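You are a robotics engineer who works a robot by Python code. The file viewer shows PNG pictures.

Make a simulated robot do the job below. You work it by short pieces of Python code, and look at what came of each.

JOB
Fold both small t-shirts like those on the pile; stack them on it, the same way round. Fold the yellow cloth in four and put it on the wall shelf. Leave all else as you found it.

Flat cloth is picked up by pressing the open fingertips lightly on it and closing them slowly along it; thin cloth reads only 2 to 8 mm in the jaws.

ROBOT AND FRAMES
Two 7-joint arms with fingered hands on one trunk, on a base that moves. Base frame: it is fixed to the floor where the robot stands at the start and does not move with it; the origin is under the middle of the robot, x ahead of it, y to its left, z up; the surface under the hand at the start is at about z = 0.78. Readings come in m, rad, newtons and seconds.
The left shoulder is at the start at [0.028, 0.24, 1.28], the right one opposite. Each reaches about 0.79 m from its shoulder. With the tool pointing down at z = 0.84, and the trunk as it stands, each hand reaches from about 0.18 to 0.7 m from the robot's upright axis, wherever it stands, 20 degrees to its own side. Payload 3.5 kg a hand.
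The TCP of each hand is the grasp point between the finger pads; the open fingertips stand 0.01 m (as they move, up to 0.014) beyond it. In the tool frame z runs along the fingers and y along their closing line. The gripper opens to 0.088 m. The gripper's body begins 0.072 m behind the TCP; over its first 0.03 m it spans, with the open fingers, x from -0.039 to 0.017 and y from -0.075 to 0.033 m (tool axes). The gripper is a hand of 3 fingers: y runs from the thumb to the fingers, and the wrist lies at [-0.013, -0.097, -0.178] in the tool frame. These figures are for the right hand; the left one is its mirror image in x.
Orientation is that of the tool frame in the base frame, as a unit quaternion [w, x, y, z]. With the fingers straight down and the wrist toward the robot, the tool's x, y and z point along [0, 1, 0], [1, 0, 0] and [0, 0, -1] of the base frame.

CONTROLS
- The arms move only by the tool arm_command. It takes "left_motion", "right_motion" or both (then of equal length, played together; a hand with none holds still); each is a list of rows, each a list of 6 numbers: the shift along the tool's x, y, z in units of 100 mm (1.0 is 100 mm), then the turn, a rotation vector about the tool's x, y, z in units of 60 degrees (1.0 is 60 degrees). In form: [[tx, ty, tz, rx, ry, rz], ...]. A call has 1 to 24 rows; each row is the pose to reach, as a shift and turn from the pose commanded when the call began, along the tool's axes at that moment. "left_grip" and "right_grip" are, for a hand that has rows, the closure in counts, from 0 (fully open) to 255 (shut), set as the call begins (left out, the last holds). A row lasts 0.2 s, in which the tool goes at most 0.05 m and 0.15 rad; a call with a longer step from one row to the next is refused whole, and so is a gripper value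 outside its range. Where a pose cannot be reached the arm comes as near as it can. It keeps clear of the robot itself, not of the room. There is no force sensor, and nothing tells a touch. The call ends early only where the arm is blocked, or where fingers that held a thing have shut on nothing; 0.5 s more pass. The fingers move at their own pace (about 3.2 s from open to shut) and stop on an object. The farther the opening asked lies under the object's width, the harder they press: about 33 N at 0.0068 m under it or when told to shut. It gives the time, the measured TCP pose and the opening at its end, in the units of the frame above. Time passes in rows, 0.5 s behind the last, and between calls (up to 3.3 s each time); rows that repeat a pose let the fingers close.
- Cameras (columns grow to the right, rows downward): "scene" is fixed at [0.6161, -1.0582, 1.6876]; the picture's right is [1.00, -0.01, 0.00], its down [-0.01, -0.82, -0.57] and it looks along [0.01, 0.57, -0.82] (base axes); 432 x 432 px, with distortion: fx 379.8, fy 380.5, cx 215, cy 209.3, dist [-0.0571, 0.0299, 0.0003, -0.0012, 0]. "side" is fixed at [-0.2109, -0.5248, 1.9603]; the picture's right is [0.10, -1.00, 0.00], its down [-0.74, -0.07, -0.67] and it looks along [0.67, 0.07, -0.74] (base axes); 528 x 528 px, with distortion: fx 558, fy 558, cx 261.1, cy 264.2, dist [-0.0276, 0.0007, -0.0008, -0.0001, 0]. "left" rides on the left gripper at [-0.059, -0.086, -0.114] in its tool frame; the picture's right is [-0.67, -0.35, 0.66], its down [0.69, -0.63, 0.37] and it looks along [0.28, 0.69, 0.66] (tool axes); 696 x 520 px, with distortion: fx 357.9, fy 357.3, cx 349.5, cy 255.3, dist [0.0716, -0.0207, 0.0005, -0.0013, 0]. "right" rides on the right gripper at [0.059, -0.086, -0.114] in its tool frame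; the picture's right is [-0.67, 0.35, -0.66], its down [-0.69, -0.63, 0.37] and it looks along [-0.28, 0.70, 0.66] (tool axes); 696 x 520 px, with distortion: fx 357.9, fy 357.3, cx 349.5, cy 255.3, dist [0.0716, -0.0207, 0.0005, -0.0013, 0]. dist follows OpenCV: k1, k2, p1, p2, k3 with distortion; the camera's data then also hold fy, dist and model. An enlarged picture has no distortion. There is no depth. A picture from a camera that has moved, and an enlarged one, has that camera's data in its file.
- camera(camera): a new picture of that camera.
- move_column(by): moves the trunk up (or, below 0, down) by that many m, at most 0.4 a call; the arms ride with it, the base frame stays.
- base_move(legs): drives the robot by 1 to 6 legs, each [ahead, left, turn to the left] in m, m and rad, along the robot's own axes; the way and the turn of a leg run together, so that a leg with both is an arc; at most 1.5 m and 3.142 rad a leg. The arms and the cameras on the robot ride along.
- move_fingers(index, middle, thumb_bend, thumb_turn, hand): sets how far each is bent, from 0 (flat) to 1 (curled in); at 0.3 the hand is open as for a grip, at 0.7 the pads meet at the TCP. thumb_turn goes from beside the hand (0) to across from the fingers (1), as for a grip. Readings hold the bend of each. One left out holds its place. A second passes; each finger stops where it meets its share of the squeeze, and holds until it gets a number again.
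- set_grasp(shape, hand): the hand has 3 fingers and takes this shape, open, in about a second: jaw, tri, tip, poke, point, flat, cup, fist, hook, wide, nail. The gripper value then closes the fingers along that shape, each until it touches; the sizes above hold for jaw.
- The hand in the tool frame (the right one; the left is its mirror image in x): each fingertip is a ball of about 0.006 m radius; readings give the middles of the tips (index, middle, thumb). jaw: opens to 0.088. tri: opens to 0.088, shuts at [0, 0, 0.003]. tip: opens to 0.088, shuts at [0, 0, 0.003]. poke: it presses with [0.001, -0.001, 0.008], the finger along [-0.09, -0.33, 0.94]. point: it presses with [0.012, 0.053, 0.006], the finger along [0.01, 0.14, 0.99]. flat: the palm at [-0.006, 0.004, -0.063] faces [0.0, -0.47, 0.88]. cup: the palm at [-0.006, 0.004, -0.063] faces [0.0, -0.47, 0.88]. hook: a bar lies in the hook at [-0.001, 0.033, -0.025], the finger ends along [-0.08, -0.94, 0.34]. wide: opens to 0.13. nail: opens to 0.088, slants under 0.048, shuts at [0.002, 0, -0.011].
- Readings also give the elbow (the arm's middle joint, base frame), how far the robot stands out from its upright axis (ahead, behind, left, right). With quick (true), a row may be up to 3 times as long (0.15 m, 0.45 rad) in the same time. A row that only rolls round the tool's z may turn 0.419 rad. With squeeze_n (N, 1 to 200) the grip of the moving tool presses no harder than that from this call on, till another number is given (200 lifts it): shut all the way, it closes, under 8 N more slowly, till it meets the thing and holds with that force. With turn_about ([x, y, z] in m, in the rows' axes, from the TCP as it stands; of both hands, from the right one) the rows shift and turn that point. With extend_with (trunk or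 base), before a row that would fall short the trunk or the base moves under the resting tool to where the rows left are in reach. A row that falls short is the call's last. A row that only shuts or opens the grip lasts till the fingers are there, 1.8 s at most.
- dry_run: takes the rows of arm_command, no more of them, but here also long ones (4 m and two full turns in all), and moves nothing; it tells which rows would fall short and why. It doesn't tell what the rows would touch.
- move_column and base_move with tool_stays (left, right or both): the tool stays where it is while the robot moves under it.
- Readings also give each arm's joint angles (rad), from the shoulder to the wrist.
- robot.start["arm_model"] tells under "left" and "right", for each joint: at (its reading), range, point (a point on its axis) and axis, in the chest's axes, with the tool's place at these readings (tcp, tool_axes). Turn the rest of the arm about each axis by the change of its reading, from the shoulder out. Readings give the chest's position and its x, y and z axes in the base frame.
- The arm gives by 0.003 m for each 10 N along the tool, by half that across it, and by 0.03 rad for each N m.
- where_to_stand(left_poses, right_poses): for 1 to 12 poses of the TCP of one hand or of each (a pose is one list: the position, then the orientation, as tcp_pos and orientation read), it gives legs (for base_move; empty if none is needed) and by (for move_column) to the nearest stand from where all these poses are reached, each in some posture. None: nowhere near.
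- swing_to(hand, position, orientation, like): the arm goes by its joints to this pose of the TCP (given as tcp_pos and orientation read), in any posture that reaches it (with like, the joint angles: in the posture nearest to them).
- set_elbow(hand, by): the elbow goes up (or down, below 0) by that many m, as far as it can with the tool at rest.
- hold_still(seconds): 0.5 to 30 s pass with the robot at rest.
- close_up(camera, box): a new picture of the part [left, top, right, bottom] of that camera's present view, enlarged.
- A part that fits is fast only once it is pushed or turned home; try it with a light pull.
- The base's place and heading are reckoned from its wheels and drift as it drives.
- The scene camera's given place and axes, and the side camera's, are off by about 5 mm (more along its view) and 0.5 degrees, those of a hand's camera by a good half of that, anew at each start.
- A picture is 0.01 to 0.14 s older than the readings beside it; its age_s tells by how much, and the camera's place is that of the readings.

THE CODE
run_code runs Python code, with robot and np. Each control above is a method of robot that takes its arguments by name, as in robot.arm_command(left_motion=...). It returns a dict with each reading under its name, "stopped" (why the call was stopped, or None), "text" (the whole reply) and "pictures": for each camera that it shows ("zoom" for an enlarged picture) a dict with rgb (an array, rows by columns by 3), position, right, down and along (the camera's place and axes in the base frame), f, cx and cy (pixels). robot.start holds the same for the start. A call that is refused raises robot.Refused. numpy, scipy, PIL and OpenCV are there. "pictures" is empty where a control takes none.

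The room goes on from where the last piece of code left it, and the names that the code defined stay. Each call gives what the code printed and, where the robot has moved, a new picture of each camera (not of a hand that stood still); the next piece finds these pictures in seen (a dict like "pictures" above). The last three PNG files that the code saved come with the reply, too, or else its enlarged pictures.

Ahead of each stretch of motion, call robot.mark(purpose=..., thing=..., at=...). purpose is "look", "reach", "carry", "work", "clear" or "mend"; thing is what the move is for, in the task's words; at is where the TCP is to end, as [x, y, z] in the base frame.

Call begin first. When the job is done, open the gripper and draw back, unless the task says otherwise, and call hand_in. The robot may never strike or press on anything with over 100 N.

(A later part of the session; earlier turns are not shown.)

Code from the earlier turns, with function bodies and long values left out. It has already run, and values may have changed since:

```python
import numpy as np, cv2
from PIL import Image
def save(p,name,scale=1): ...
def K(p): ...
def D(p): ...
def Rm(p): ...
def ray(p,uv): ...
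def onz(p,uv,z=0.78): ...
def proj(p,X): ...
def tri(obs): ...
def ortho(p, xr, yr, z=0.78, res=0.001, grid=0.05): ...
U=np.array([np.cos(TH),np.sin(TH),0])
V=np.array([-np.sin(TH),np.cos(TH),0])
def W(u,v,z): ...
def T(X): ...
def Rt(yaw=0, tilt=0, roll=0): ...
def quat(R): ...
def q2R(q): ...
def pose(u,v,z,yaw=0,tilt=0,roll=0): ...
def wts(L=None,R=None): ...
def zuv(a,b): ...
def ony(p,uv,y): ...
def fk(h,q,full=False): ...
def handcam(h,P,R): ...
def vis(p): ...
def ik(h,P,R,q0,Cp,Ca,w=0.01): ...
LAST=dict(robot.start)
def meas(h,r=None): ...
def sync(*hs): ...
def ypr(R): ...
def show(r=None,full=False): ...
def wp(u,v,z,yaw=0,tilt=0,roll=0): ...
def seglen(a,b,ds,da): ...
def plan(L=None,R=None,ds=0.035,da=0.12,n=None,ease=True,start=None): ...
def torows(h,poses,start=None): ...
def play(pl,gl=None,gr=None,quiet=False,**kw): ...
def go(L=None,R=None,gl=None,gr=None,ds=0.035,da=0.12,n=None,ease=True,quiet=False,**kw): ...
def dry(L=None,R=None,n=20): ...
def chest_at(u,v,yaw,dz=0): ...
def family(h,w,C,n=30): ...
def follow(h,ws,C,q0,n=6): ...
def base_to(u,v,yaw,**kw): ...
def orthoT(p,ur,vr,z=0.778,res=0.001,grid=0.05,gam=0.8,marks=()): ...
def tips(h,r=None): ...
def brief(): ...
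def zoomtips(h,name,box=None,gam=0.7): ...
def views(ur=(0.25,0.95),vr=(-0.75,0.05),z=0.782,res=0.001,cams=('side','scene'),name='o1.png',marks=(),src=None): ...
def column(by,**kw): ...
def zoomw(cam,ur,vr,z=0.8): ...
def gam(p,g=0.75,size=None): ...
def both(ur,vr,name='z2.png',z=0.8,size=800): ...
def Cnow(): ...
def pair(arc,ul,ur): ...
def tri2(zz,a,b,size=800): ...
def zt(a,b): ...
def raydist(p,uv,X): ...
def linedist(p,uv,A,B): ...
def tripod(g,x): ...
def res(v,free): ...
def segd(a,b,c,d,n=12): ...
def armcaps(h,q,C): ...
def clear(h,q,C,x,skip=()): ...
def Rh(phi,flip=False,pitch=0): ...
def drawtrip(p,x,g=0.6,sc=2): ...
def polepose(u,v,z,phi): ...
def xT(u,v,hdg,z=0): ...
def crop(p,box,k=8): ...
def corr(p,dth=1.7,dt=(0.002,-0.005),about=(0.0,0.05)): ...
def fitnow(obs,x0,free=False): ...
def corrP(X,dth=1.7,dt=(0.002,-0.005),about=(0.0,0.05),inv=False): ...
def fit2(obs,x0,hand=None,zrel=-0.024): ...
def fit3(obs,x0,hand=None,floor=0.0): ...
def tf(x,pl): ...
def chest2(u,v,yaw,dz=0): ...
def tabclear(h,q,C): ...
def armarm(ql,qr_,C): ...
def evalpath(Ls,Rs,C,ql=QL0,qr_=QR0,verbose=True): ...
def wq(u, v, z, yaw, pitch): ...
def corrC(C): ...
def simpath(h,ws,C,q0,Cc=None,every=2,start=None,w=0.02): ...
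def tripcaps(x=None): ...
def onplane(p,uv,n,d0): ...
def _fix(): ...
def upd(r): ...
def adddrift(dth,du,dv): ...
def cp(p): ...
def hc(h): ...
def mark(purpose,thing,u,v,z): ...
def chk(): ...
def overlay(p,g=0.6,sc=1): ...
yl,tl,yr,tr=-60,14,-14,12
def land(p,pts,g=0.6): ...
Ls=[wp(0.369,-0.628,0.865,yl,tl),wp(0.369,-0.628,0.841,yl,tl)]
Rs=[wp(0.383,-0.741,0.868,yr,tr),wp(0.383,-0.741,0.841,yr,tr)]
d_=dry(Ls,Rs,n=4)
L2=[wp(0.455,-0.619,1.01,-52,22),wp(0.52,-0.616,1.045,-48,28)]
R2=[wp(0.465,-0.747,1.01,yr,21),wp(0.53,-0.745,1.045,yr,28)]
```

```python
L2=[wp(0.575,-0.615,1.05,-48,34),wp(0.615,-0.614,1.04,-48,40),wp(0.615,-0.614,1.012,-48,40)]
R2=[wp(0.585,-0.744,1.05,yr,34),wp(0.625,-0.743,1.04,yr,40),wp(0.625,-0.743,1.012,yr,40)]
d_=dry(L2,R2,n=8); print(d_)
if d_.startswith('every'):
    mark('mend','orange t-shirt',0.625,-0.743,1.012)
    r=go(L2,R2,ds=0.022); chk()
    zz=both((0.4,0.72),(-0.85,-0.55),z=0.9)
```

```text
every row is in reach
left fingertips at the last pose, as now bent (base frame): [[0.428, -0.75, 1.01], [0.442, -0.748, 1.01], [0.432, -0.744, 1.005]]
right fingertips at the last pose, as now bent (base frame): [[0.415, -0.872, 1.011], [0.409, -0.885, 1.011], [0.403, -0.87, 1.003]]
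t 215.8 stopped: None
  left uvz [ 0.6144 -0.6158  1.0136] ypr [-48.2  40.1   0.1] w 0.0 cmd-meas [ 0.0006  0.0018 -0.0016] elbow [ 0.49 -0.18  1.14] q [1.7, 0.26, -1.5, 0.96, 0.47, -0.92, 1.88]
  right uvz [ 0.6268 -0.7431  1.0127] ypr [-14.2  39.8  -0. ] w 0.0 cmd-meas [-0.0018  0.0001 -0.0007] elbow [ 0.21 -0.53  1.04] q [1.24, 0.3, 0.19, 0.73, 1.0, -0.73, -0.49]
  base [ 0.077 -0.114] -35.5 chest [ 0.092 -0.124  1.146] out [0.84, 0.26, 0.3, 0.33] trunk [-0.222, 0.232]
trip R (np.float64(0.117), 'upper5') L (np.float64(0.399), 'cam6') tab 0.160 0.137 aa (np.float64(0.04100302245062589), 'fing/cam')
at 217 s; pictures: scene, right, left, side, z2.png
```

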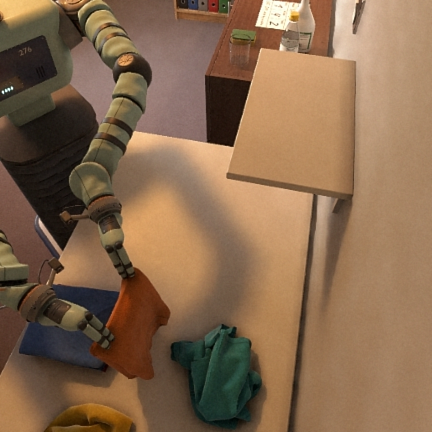

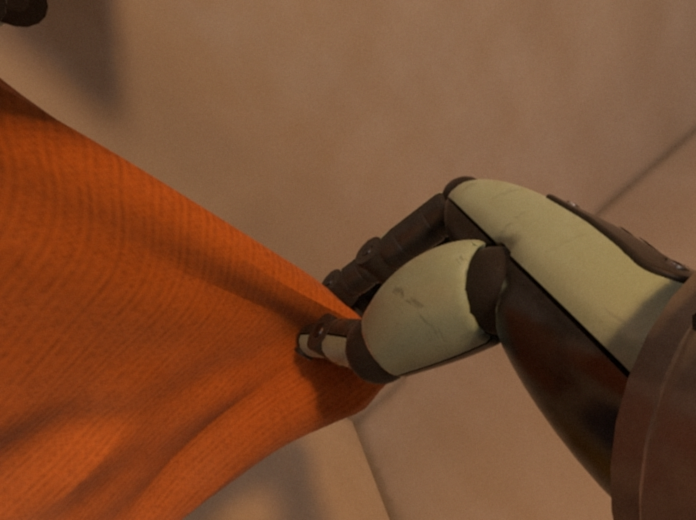

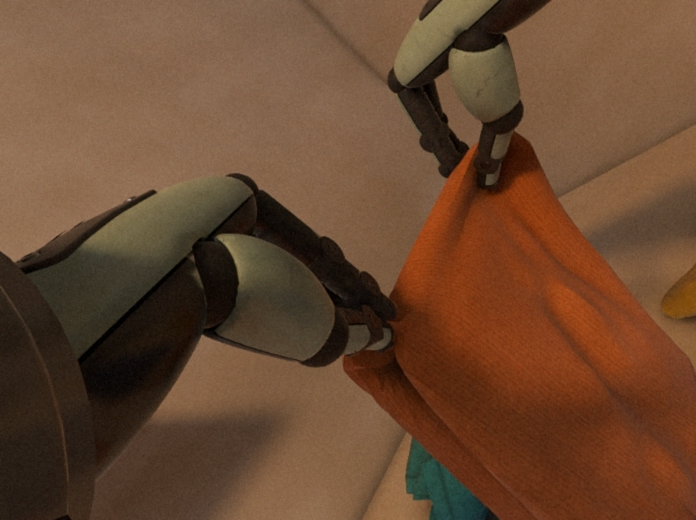

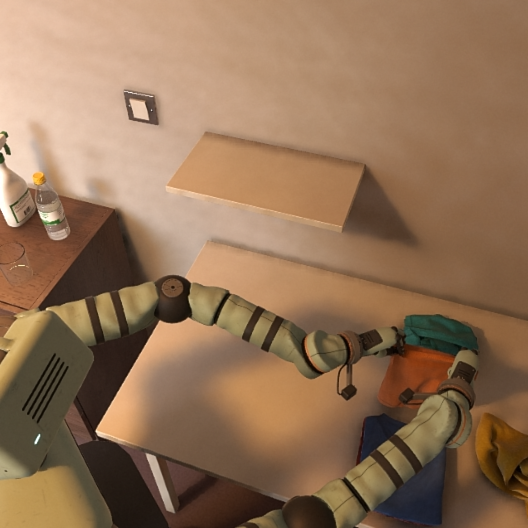

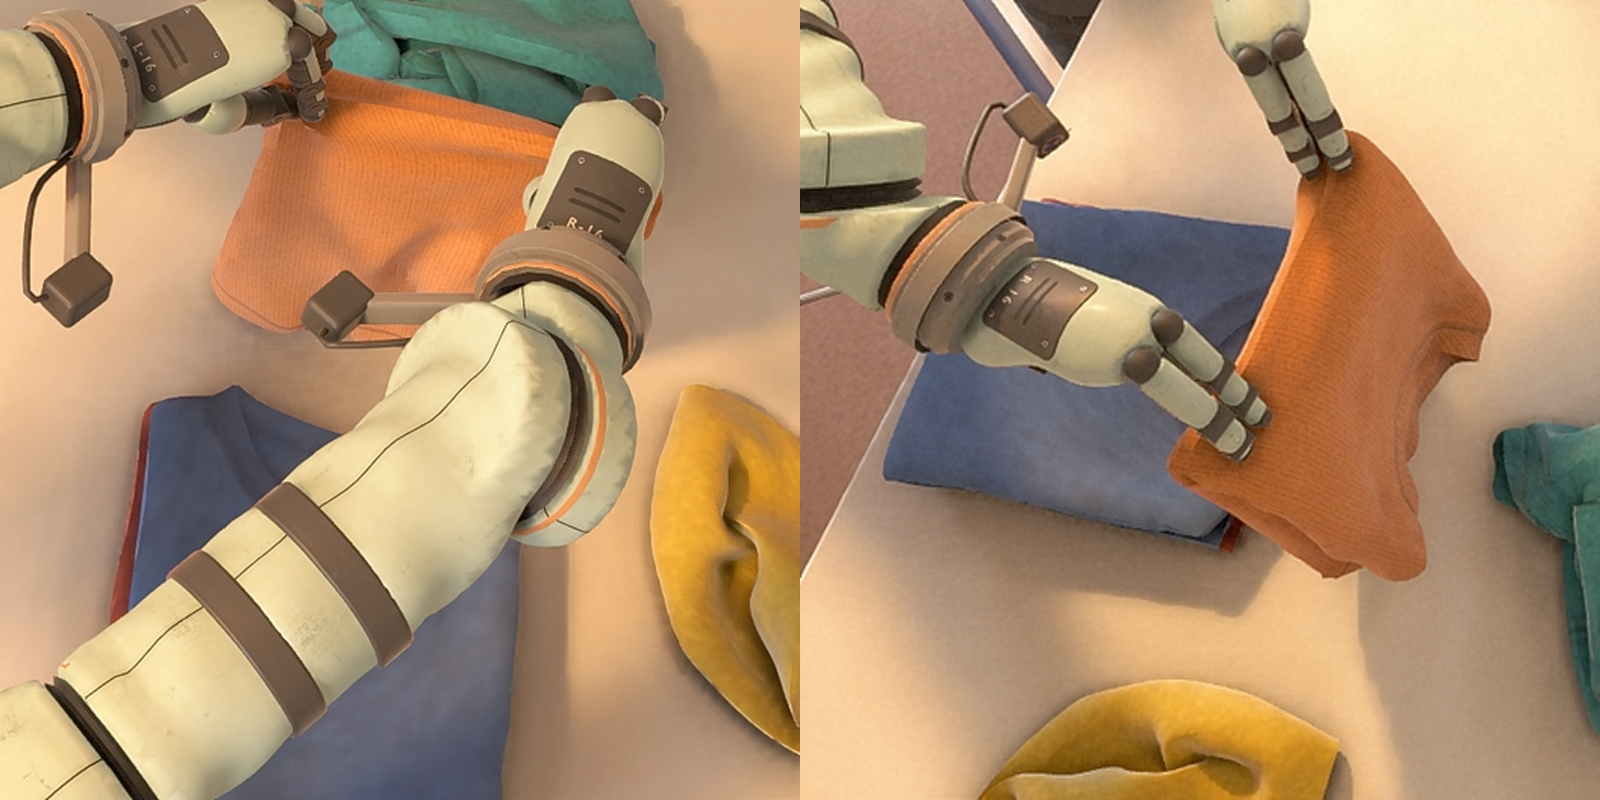

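```python
def zpix(p,a,size=800,off=0): n=p['rgb'].shape[0]; return (np.array([a[0]-off,a[1]])+.5)*n/size-.5
for uu in (0.59,0.61,0.63): print('hemL',onplane(zz['side'],zpix(zz['side'],(222,303)),U,uu).round(3),'hem mid',onplane(zz['side'],zpix(zz['side'],(380,338)),U,uu).round(3))
for vv in (-0.76,-0.78): print('hemR',onplane(zz['scene'],zpix(zz['scene'],(1325,577),off=800),V,vv).round(3),'shR',onplane(zz['scene'],zpix(zz['scene'],(1410,578),off=800),V,vv).round(3))
for vv in (-0.60,-0.62): print('shL',onplane(zz['scene'],zpix(zz['scene'],(1488,310),off=800),V,vv).round(3))
```

```text
hemL [ 0.59  -0.61   0.844] hem mid [ 0.59  -0.686  0.854]
hemL [ 0.61  -0.612  0.811] hem mid [ 0.61  -0.69   0.821]
hemL [ 0.63  -0.613  0.777] hem mid [ 0.63  -0.693  0.788]
hemR [ 0.604 -0.76   0.717] shR [ 0.669 -0.76   0.793]
hemR [ 0.642 -0.78   0.87 ] shR [ 0.697 -0.78   0.934]
shL [ 0.665 -0.6    0.778]
shL [ 0.677 -0.62   0.841]
at 217 s; pictures: none, as the robot has not moved
```

```python
L2=[wp(0.60,-0.614,0.99,-48,38),wp(0.54,-0.615,0.98,-50,34),wp(0.47,-0.617,0.955,-53,28),wp(0.41,-0.619,0.91,-57,22),wp(0.385,-0.620,0.875,-59,19)]
R2=[wp(0.61,-0.743,0.99,yr,38),wp(0.55,-0.744,0.98,yr,34),wp(0.479,-0.746,0.955,yr,30),wp(0.419,-0.748,0.91,yr,24),wp(0.394,-0.749,0.875,yr,22)]
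d_=dry(L2,R2,n=14); print(d_)
evalpath(L2,R2,Cnow(),np.array(LAST['left_joint angles']),np.array(LAST['right_joint angles']))
if d_.startswith('every'):
    mark('mend','orange t-shirt',0.394,-0.749,0.875)
    r=go(L2,R2,ds=0.022); chk()
    zz=both((0.33,0.62),(-0.83,-0.56),z=0.85)
    _=views((0.28,0.65),(-0.85,-0.53),z=0.84,res=0.0006)
```

```text
every row is in reach
left fingertips at the last pose, as now bent (base frame): [[0.203, -0.695, 0.873], [0.218, -0.694, 0.871], [0.209, -0.687, 0.87]]
right fingertips at the last pose, as now bent (base frame): [[0.19, -0.817, 0.873], [0.184, -0.831, 0.872], [0.176, -0.815, 0.869]]
 L [ 0.6  -0.61  0.99] e0.000 q [ 1.7  0.2 -1.5  1.   0.5 -1.   1.9] el [ 0.49 -0.19  1.13] tab 0.14 | R e0.000 q [ 1.2  0.3  0.2  0.8  1.  -0.8 -0.5] el [ 0.2  -0.54  1.02] trip (np.float64(0.117), 'upper5') tab 0.12 | aa 0.043 fing/cam
 L [ 0.54 -0.62  0.98] e0.000 q [ 1.7  0.2 -1.5  1.1  0.6 -1.1  1.9] el [ 0.48 -0.19  1.13] tab 0.14 | R e0.000 q [ 1.   0.3  0.2  1.1  1.  -1.  -0.2] el [ 0.16 -0.54  0.98] trip (np.float64(0.116), 'upper5') tab 0.12 | aa 0.041 palm/cam
 L [ 0.47 -0.62  0.96] e0.000 q [ 1.7  0.1 -1.5  1.2  0.7 -1.2  1.9] el [ 0.46 -0.21  1.13] tab 0.13 | R e0.000 q [ 0.8  0.4  0.2  1.4  1.1 -1.2 -0.1] el [ 0.11 -0.54  0.94] trip (np.float64(0.103), 'upper0') tab 0.12 | aa 0.041 palm/cam
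 L [ 0.41 -0.62  0.91] e0.000 q [ 1.6  0.  -1.5  1.1  0.8 -1.2  1.8] el [ 0.44 -0.22  1.11] tab 0.11 | R e0.000 q [ 0.6  0.4  0.3  1.5  1.2 -1.3 -0.1] el [ 0.07 -0.54  0.92] trip (np.float64(0.067), 'fore0') tab 0.09 | aa 0.037 palm/cam
 L [ 0.38 -0.62  0.88] e0.000 q [ 1.6 -0.1 -1.5  1.   0.8 -1.1  1.8] el [ 0.42 -0.23  1.09] tab 0.10 | R e0.000 q [ 0.6  0.4  0.3  1.5  1.2 -1.3 -0.2] el [ 0.05 -0.53  0.91] trip (np.float64(0.057), 'fore0') tab 0.07 | aa 0.035 palm/cam
t 221.6 stopped: None
  left uvz [ 0.3854 -0.6213  0.8759] ypr [-59.1  19.3   0.1] w 0.0 cmd-meas [-0.0004  0.0013 -0.0009] elbow [ 0.42 -0.23  1.1 ] q [1.62, -0.04, -1.53, 1.05, 0.77, -1.13, 1.82]
  right uvz [ 0.395  -0.748   0.8759] ypr [-13.8  22.3  -0.1] w 0.0 cmd-meas [-0.001  -0.001  -0.0009] elbow [ 0.05 -0.52  0.91] q [0.58, 0.41, 0.3, 1.5, 1.16, -1.31, -0.18]
  base [ 0.077 -0.114] -35.5 chest [ 0.09  -0.125  1.145] out [0.66, 0.26, 0.31, 0.45] trunk [-0.222, 0.232]
trip R (np.float64(0.064), 'fore0') L (np.float64(0.278), 'cam0') tab 0.102 0.075 aa (np.float64(0.0342939971327943), 'palm/cam')
at 222 s; pictures: scene, right, left, side, z2.png, o1.png
```

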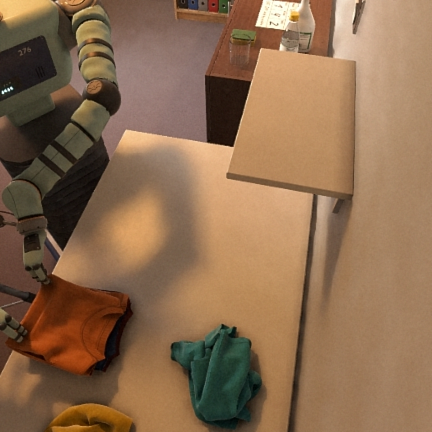

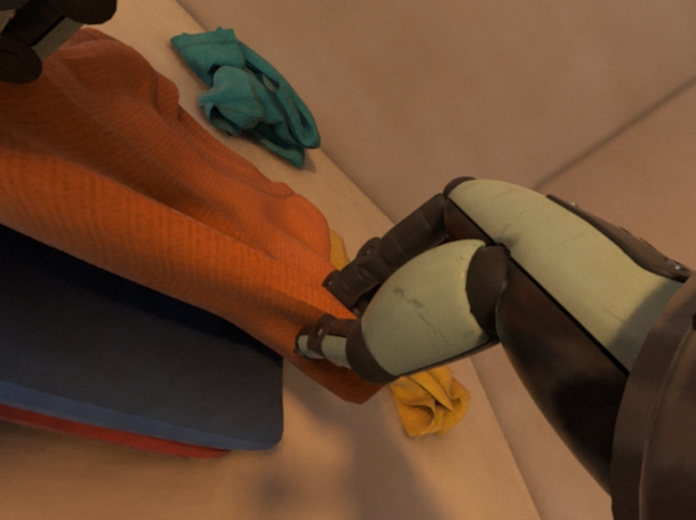

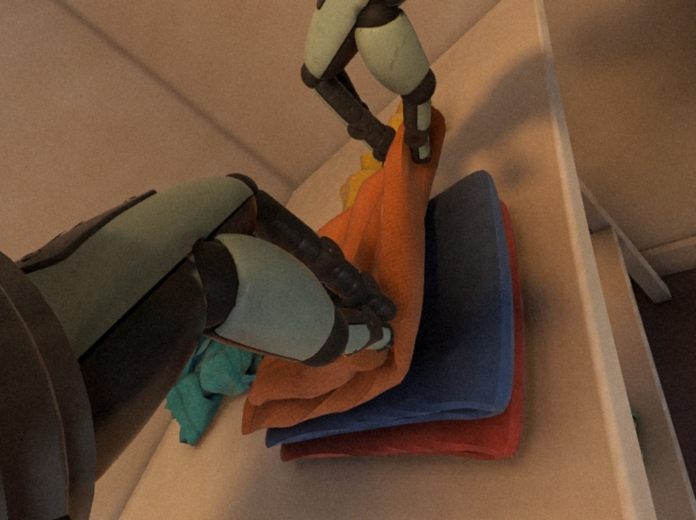

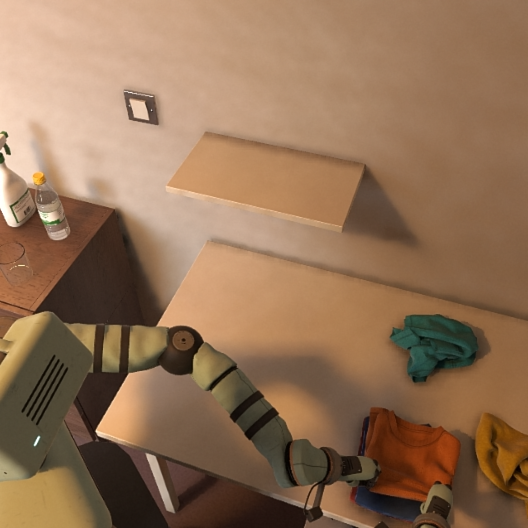

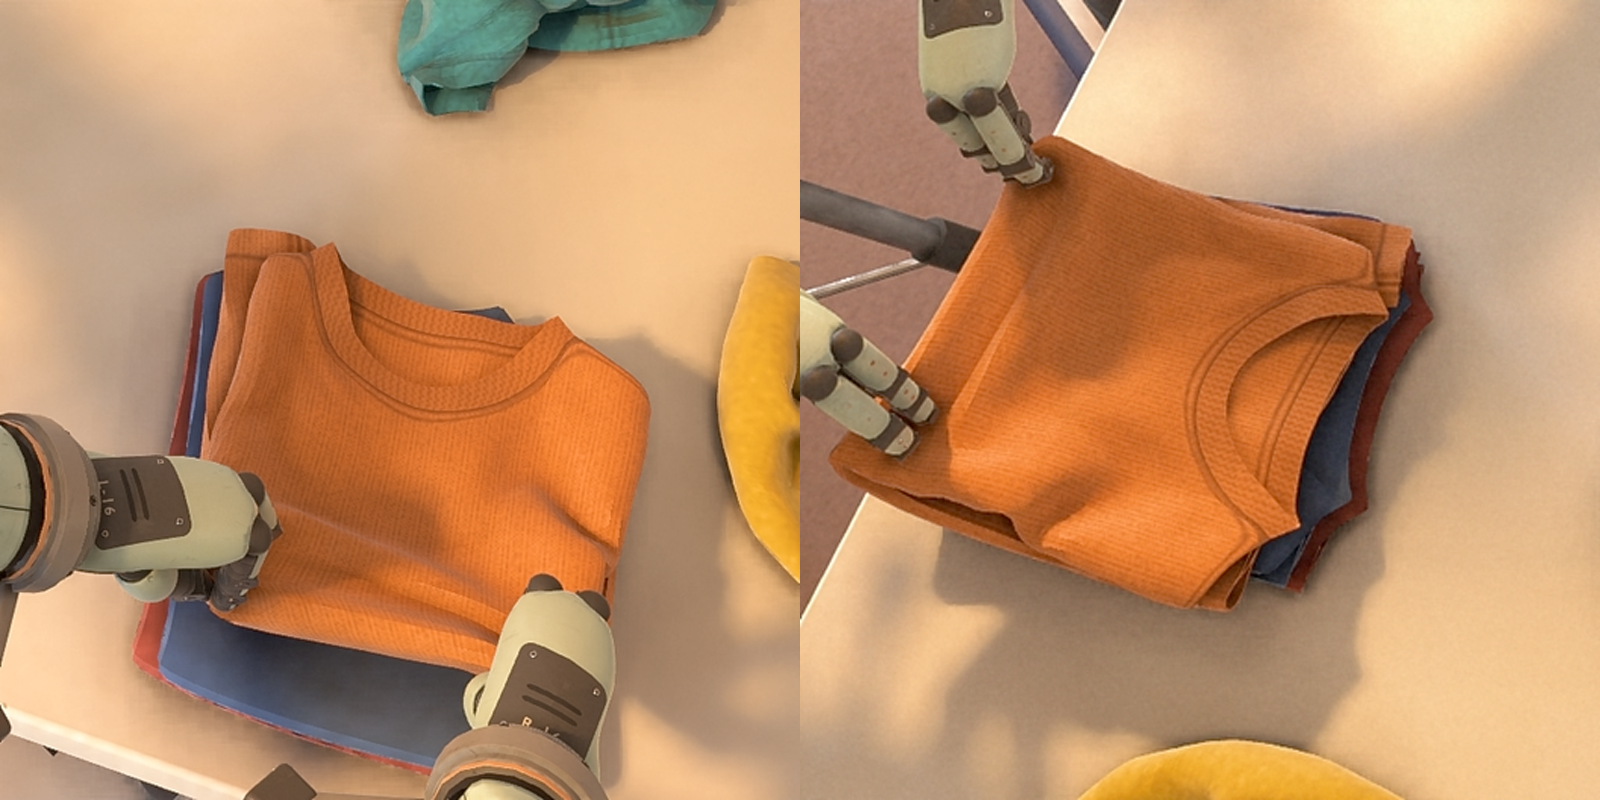

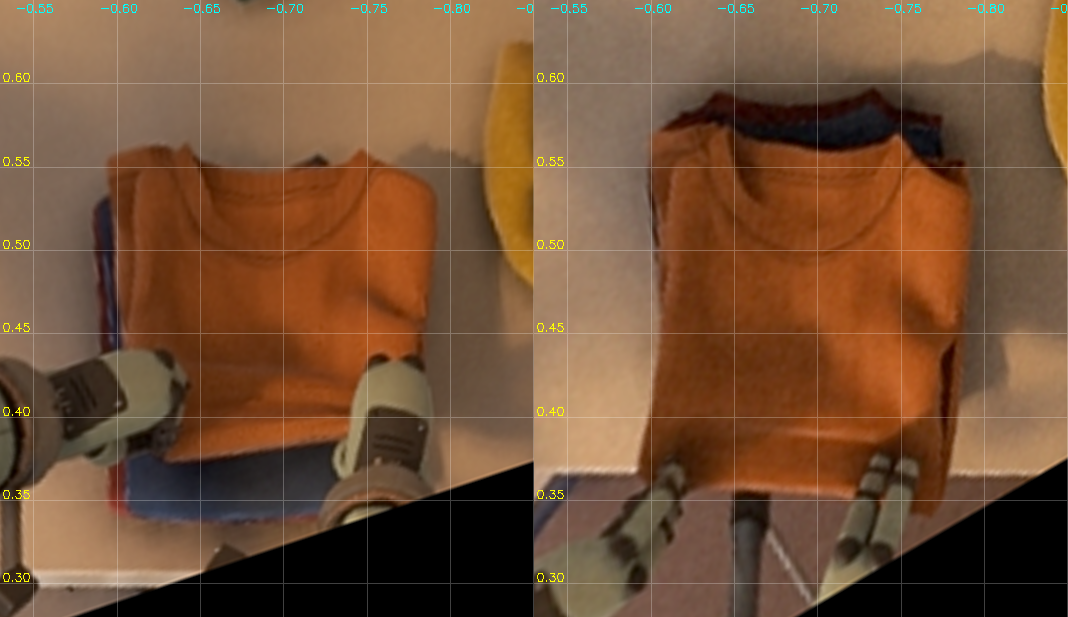

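```python
L2=[wp(0.372,-0.617,0.855,-60,19),wp(0.370,-0.617,0.845,-60,19)]
R2=[wp(0.381,-0.745,0.855,yr,22),wp(0.379,-0.745,0.845,yr,22)]
mark('mend','orange t-shirt',0.379,-0.745,0.845)
r=go(L2,R2,ds=0.012,quiet=True); brief()
mark('clear','orange t-shirt',0.385,-0.74,0.91)
r=go([wp(0.370,-0.617,0.850,-60,19)],[wp(0.379,-0.745,0.850,yr,22)],gl=120,gr=120,n=7,quiet=True); brief()
r=go([wp(0.372,-0.617,0.88,-60,19),wp(0.40,-0.58,0.93,-55,19)],[wp(0.381,-0.745,0.88,yr,22),wp(0.41,-0.72,0.93,yr,22)],ds=0.025); chk()
zz=both((0.33,0.62),(-0.83,-0.56),z=0.85)
```

```text
l z 0.8467 d 0.0017 w 0.0000 tips [[-0.0011, 0.0022], [0.0028, 0.0048], [-0.006, 0.0035]] | r z 0.8469 d 0.0019 w 0.0000 tips [[0.0028, 0.0041], [0.0037, 0.0045], [-0.0114, 0.0034]]
l z 0.8495 d -0.0005 w 0.0468 tips [[0.0282, 0.0024], [0.0295, 0.0025], [-0.0296, 0.0032]] | r z 0.8503 d 0.0003 w 0.0464 tips [[0.0293, 0.0037], [0.0286, 0.0025], [-0.0301, 0.0018]]
t 226.9 stopped: None
  left uvz [ 0.3999 -0.5801  0.9301] ypr [-55.1  18.9  -0. ] w 0.0468 cmd-meas [ 0.0001  0.0001 -0.0001] elbow [ 0.46 -0.2   1.12] q [1.67, 0.14, -1.46, 1.37, 0.9, -1.4, 1.94]
  right uvz [ 0.4103 -0.72    0.9308] ypr [-14.   22.   -0.2] w 0.0464 cmd-meas [-0.0003 -0.     -0.0008] elbow [ 0.07 -0.53  0.92] q [0.64, 0.42, 0.26, 1.65, 1.13, -1.47, 0.06]
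  base [ 0.077 -0.114] -35.5 chest [ 0.091 -0.124  1.145] out [0.67, 0.26, 0.31, 0.42] trunk [-0.222, 0.232]
trip R (np.float64(0.071), 'fore0') L (np.float64(0.302), 'cam6') tab 0.153 0.118 aa (np.float64(0.039102040527321684), 'palm/cam')
at 227 s; pictures: scene, right, left, side, z2.png
```

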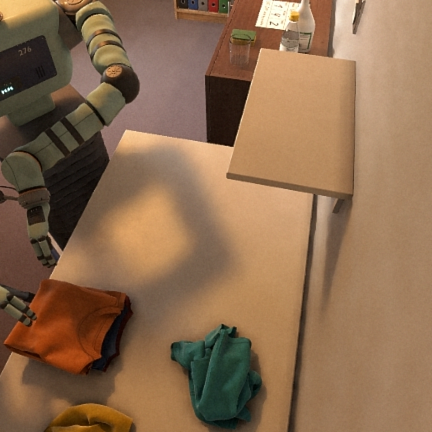

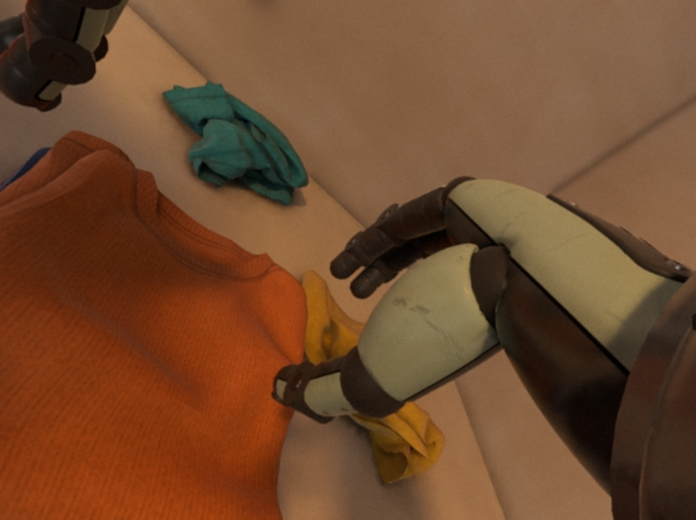

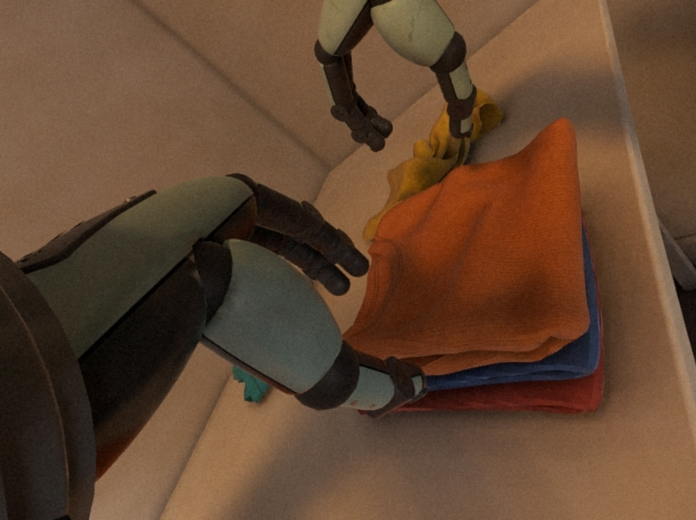

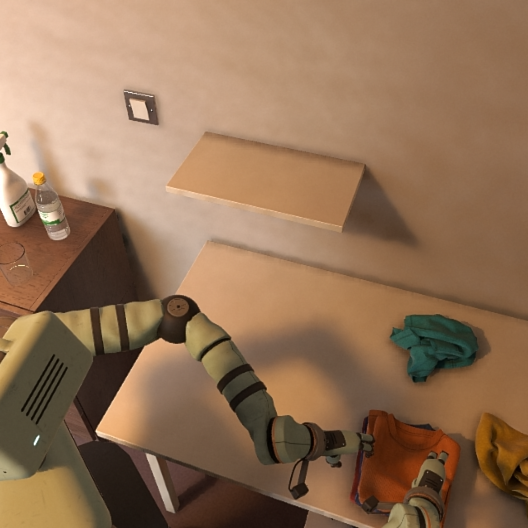

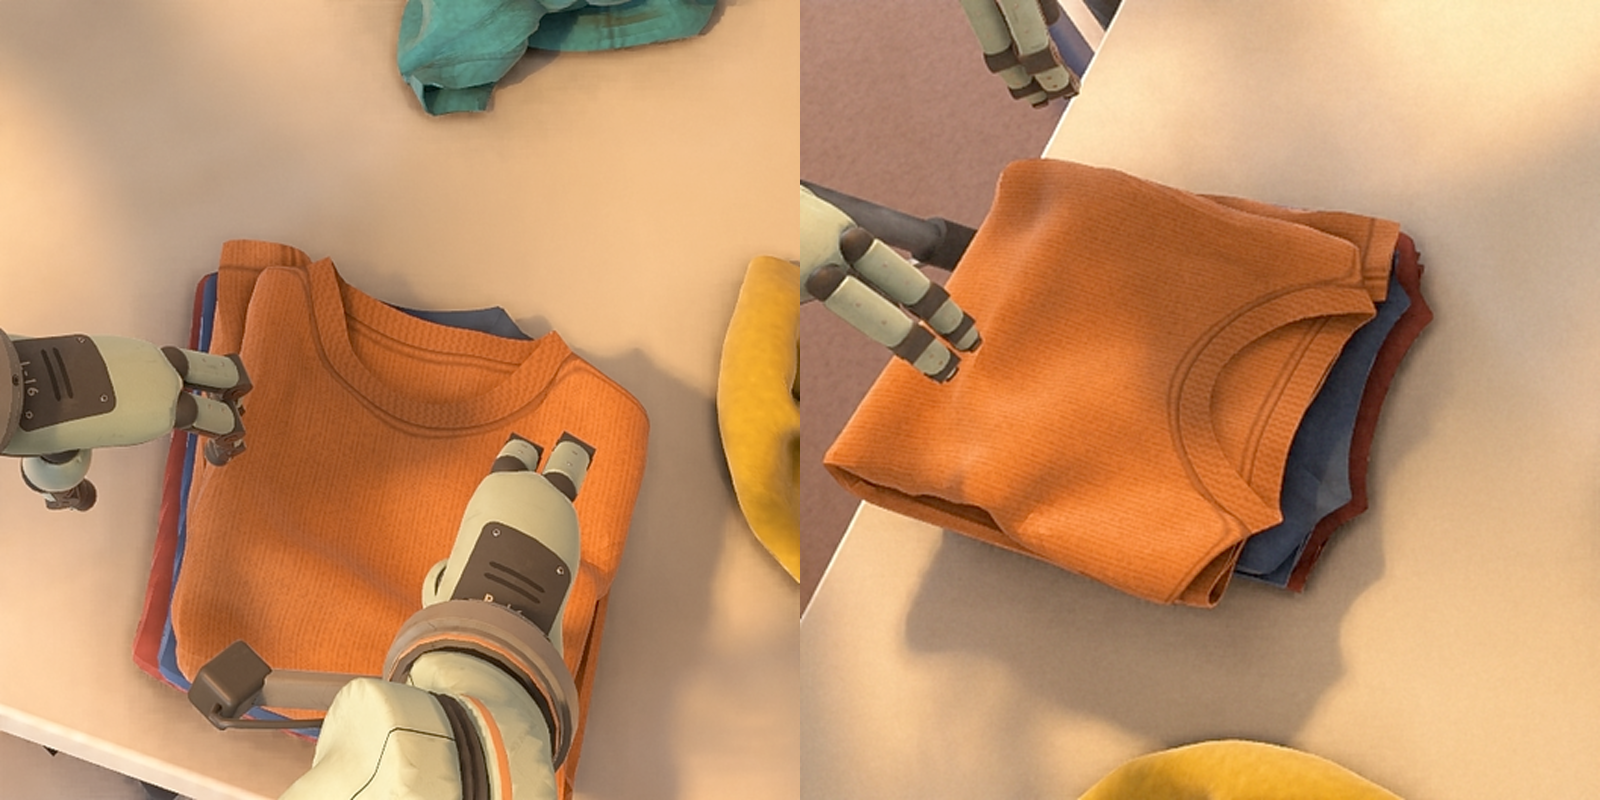

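```python
zz=both((0.68,0.92),(-0.84,-0.59),z=0.80,size=1000)
zr=cp(robot.close_up(camera='right',box=[140,70,330,213])['pictures']['zoom'])
Image.fromarray(gam(zr,0.5)).save('h.png')
_=views((0.62,0.98),(-0.88,-0.55),z=0.80,res=0.0005,src=zz)
```

```text
at 227 s; pictures: z2.png, h.png, o1.png
```

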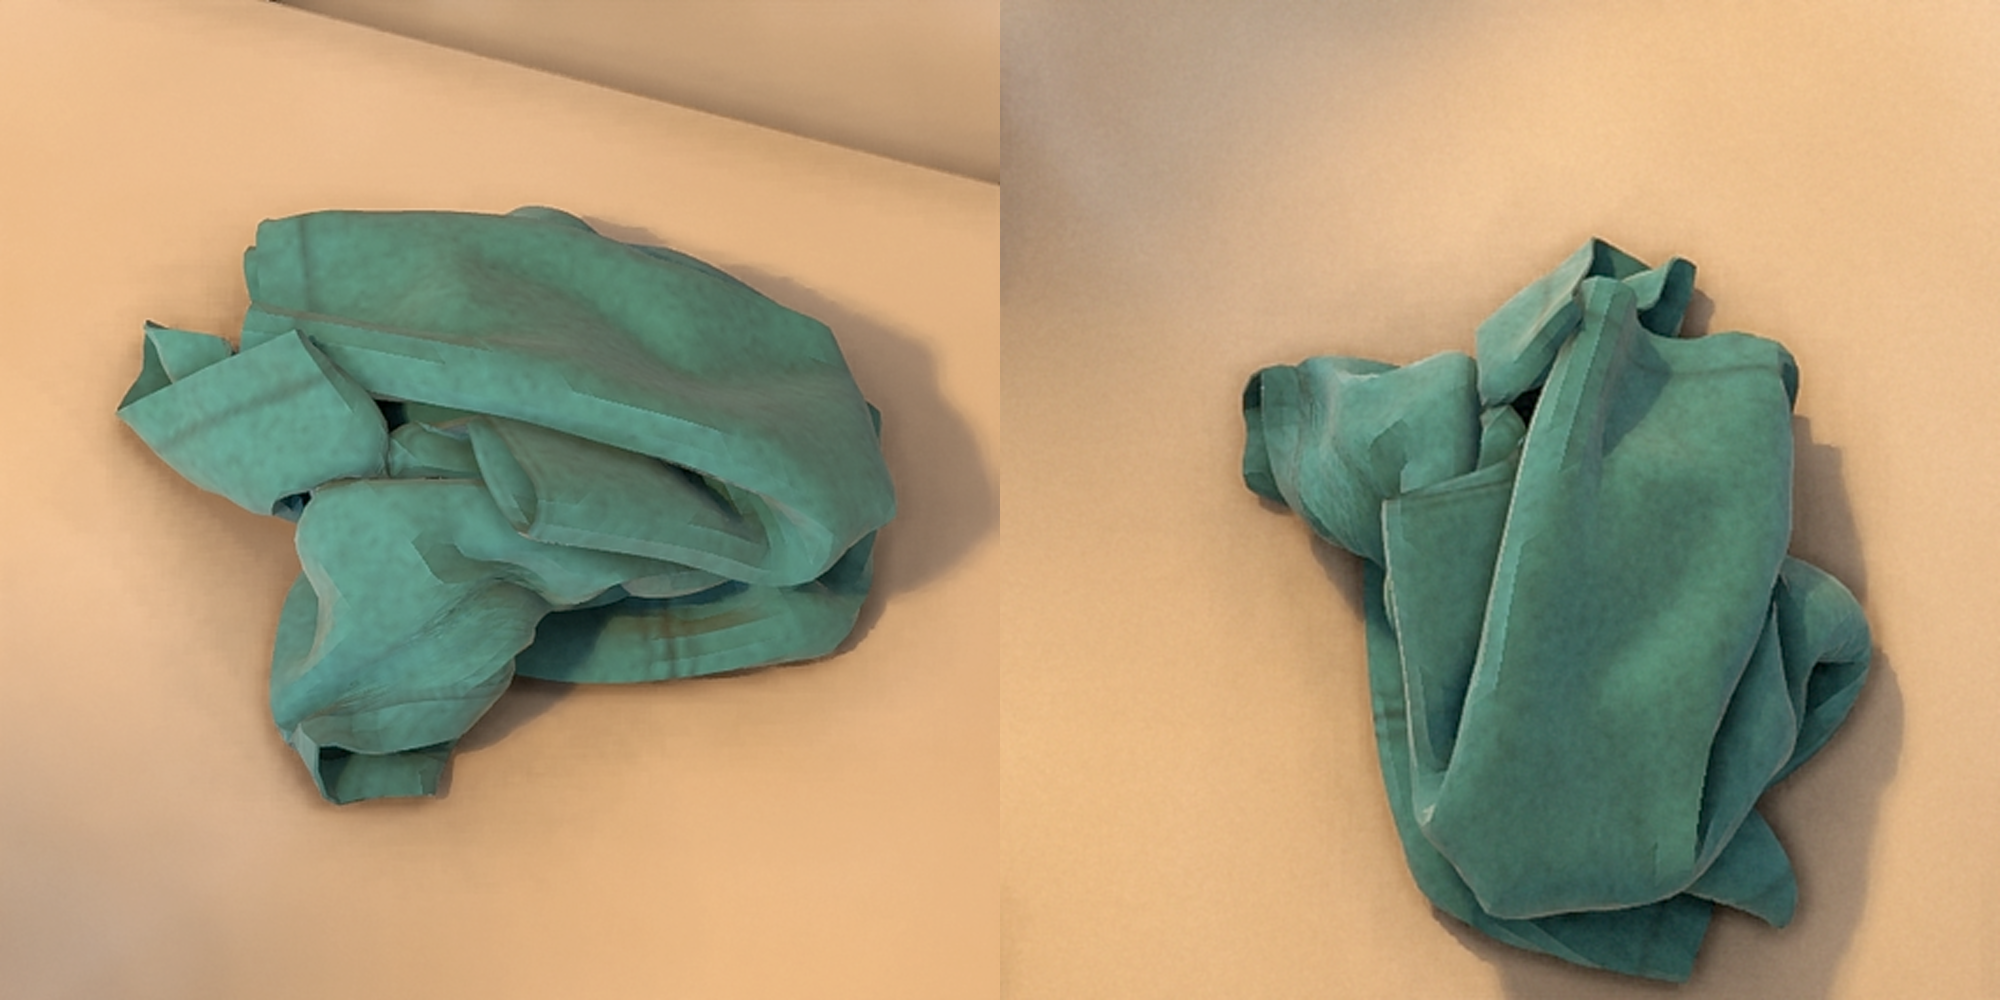

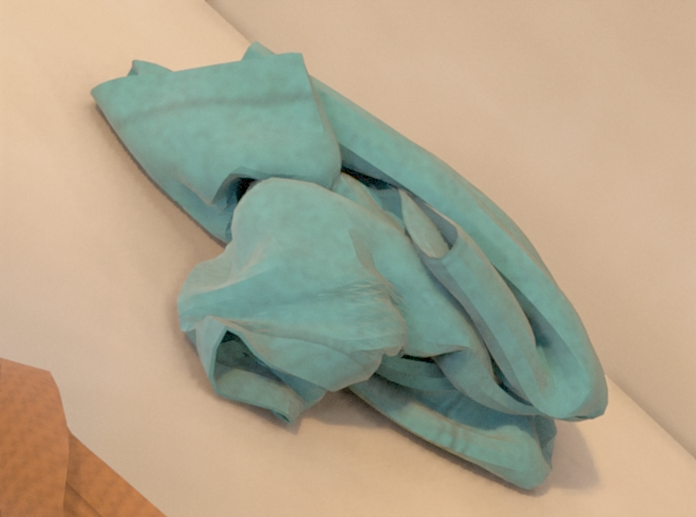

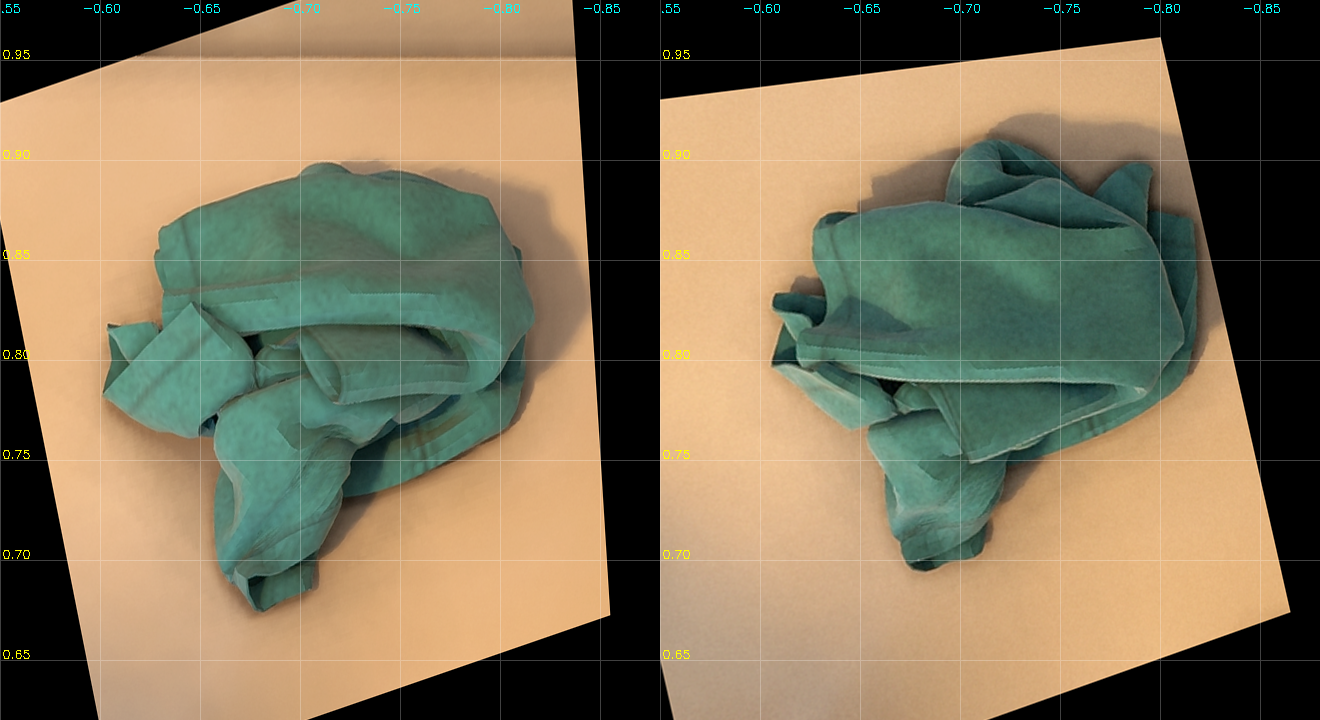

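```python
for nm,a,b in [('hem corner',(247,315),(1603,283)),('hem far',(263,225),(1785,350)),('tube tip',(118,410),(1593,240)),('tube top',(300,332),(1578,295)),('tube tip2',(148,322),(1690,262)),('cuff',(530,535),(1385,502)),('neck',(335,803),(1250,375))]:
    print(nm,tri2(zz,a,b,1000))
qr=np.array(LAST['right_joint angles']); ql=np.array(LAST['left_joint angles'])
for st in [(0.10,-0.15,0),(0.10,-0.15,10)]:
    print(st); C_=chest2(*st)
    for yw,tl_ in [(-10,30),(-30,30),(-50,30),(-30,45),(-10,45)]:
        q,e,pp=ik('right',*wp(0.82,-0.635,0.835,yw,tl_),qr,*C_); print('  ',yw,tl_,'e%.3f'%e,q.round(2),T(pp[3]).round(2),round(tabclear('right',q,C_),3))
for s_ in np.linspace(0,1,6):
    C_=chest2(0.077+0.023*s_,-0.114-0.036*s_,-35.5+43*s_); print(round(s_,1),clear('right',qr,C_,None),round(tabclear('right',qr,C_),3),round(tabclear('left',ql,C_),3))
```

```text
hem corner (array([ 0.805, -0.629,  0.831]), 0.0001)
hem far (array([ 0.868, -0.629,  0.797]), 0.0016)
tube tip (array([ 0.796, -0.602,  0.783]), 0.0004)
tube top (array([ 0.798, -0.641,  0.842]), 0.003)
tube tip2 (array([ 0.831, -0.603,  0.785]), 0.0016)
cuff (array([ 0.753, -0.714,  0.836]), 0.0012)
neck (array([ 0.69 , -0.677,  0.781]), 0.0059)
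(0.1, -0.15, 0)
   -10 30 e0.000 [ 0.86  0.56  0.25  0.69  0.81 -0.48 -0.3 ] [ 0.38 -0.51  0.97] 0.021
   -30 30 e0.000 [ 0.88  0.42  0.31  0.78 -0.19 -0.57  0.7 ] [ 0.39 -0.48  0.96] 0.042
   -50 30 e0.000 [ 1.05  0.51 -0.24  0.52 -0.28 -0.94  1.63] [ 0.42 -0.47  1.01] 0.083
   -30 45 e0.000 [ 0.96  0.16  1.    0.78  0.2  -0.04 -0.68] [ 0.4  -0.42  0.95] 0.029
   -10 45 e0.000 [ 0.79  0.72 -0.33  0.68  0.87  0.11 -0.07] [ 0.36 -0.55  0.98] -0.021
(0.1, -0.15, 10)
   -10 30 e0.000 [ 0.6   0.63  0.47  0.96  0.79 -0.61 -0.19] [ 0.38 -0.51  0.94] 0.015
   -30 30 e0.000 [ 0.66  0.47  0.55  1.05 -0.04 -0.68  0.55] [ 0.39 -0.47  0.93] 0.038
   -50 30 e0.000 [ 0.73  0.6   0.11  0.91 -0.25 -1.07  1.46] [ 0.41 -0.48  0.95] 0.067
   -30 45 e0.000 [ 0.77  0.21  1.03  1.05  0.12 -0.2  -0.39] [ 0.4  -0.4   0.91] 0.03
   -10 45 e0.000 [ 0.47  0.75  0.13  0.94  1.04 -0.05 -0.35] [ 0.35 -0.54  0.94] -0.028
0.0 (np.float64(0.072), 'fore0') 0.117 0.155
0.2 (np.float64(0.114), 'fore0') 0.1 0.158
0.4 (np.float64(0.141), 'upper5') 0.064 0.183
0.6 (np.float64(0.163), 'upper5') 0.053 0.204
0.8 (np.float64(0.192), 'upper5') 0.063 0.204
1.0 (np.float64(0.226), 'upper5') 0.072 0.204
at 227 s; pictures: none, as the robot has not moved
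```

```python
print(T(W(0,0,0)+Rt(-90,0,35)[:,2]).round(2),T(Rt(-90,0,-35)[:,2]).round(2))
for dz in (0,0.08,0.16):
  for st in [(0.10,-0.15,10)]:
    C_=chest2(*st,dz); print(st,dz,T(C_[0]).round(3))
    for o in [(-50,15,0),(-60,10,15),(-70,10,25),(-85,10,35),(-70,25,30)]:
        q,e,pp=ik('right',*wp(0.825,-0.635,0.825,*o),qr,*C_); print('  ',o,'e%.3f'%e,q.round(2),T(pp[3]).round(2),T(pp[5]).round(2),round(tabclear('right',q,C_),3))
```

```text
[ 0.57  0.   -0.82] [-0.57 -0.   -0.82]
(0.1, -0.15, 10) 0 [ 0.113 -0.146  1.143]
   (-50, 15, 0) e0.000 [ 0.88  0.67  0.1   0.69  0.08 -1.11  1.26] [ 0.44 -0.48  0.99] [ 0.73 -0.54  0.97] 0.086
   (-60, 10, 15) e0.000 [ 0.83  0.63  0.29  0.77  0.12 -1.09  1.35] [ 0.43 -0.48  0.98] [ 0.71 -0.56  0.97] 0.073
   (-70, 10, 25) e0.000 [ 0.79  0.57  0.39  0.86 -0.03 -1.06  1.55] [ 0.42 -0.47  0.96] [ 0.7  -0.55  0.96] 0.064
   (-85, 10, 35) e0.000 [ 0.78  0.53  0.35  0.86 -0.22 -1.09  1.99] [ 0.42 -0.46  0.95] [ 0.7  -0.53  0.94] 0.068
   (-70, 25, 30) e0.000 [ 0.69  0.48  0.4   0.95 -0.45 -0.82  1.7 ] [ 0.4  -0.46  0.93] [ 0.68 -0.53  0.92] 0.052
(0.1, -0.15, 10) 0.08 [ 0.094 -0.149  1.223]
   (-50, 15, 0) e0.025 [ 1.04  0.69 -1.45  0.2   0.95 -0.63  1.66] [ 0.45 -0.45  1.1 ] [ 0.7  -0.53  0.98] 0.114
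   (-60, 10, 15) e0.019 [ 1.02  0.72 -1.39  0.2   1.05 -0.54  1.76] [ 0.45 -0.46  1.1 ] [ 0.69 -0.55  0.98] 0.105
   (-70, 10, 25) e0.014 [ 1.    0.7  -1.34  0.2   0.85 -0.54  2.11] [ 0.44 -0.46  1.09] [ 0.69 -0.55  0.97] 0.096
   (-85, 10, 35) e0.016 [ 0.99  0.66 -1.38  0.2   0.71 -0.68  2.61] [ 0.44 -0.45  1.09] [ 0.69 -0.53  0.95] 0.096
   (-70, 25, 30) e0.012 [ 0.94  0.64 -1.32  0.2   0.18 -0.61  2.71] [ 0.44 -0.45  1.07] [ 0.67 -0.53  0.92] 0.072
(0.1, -0.15, 10) 0.16 [ 0.075 -0.152  1.303]
   (-50, 15, 0) e0.077 [ 0.88  0.62 -1.52  0.2   0.74 -0.51  1.91] [ 0.41 -0.45  1.15] [ 0.65 -0.53  1.  ] 0.109
   (-60, 10, 15) e0.072 [ 0.87  0.64 -1.52  0.2   0.82 -0.43  2.08] [ 0.41 -0.46  1.15] [ 0.64 -0.54  1.  ] 0.101
   (-70, 10, 25) e0.069 [ 0.86  0.63 -1.52  0.2   0.7  -0.45  2.42] [ 0.41 -0.46  1.15] [ 0.64 -0.54  0.99] 0.093
   (-85, 10, 35) e0.072 [ 0.85  0.6  -1.52  0.2   0.63 -0.58  2.8 ] [ 0.41 -0.45  1.14] [ 0.64 -0.52  0.98] 0.092
   (-70, 25, 30) e0.071 [ 0.82  0.59 -1.5   0.2   0.19 -0.57  2.88] [ 0.4  -0.45  1.13] [ 0.62 -0.52  0.97] 0.073
at 227 s; pictures: none, as the robot has not moved
```

```python
mark('reach','green t-shirt',0.76,-0.37,0.93)
r=base_to(0.098,-0.148,7); chk()
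PL,PR=hc('left'),hc('right')
Image.fromarray(np.hstack([overlay(PL),overlay(PR)])).save('h.png')
zz=both((0.33,0.62),(-0.83,-0.56),z=0.85)
```

```text
t 229.1 stopped: None
  left uvz [ 0.6521 -0.2767  0.9297] ypr [-13.1  18.9   0.1] w 0.0468 cmd-meas [0. 0. 0.] elbow [0.44 0.05 1.12] q [1.67, 0.14, -1.46, 1.37, 0.9, -1.4, 1.94]
  right uvz [ 0.7533 -0.3734  0.9305] ypr [28.1 22.  -0.2] w 0.0464 cmd-meas [0. 0. 0.] elbow [ 0.37 -0.46  0.92] q [0.63, 0.42, 0.26, 1.65, 1.13, -1.47, 0.06]
  base [ 0.103 -0.147] 6.2 chest [ 0.117 -0.146  1.145] out [0.67, 0.25, 0.31, 0.42] trunk [-0.222, 0.232]
trip R (np.float64(0.226), 'upper5') L (np.float64(0.578), 'fore5') tab 0.205 0.073 aa (np.float64(0.03927786167994258), 'palm/cam')
at 229 s; pictures: scene, right, left, side, h.png, z2.png
```

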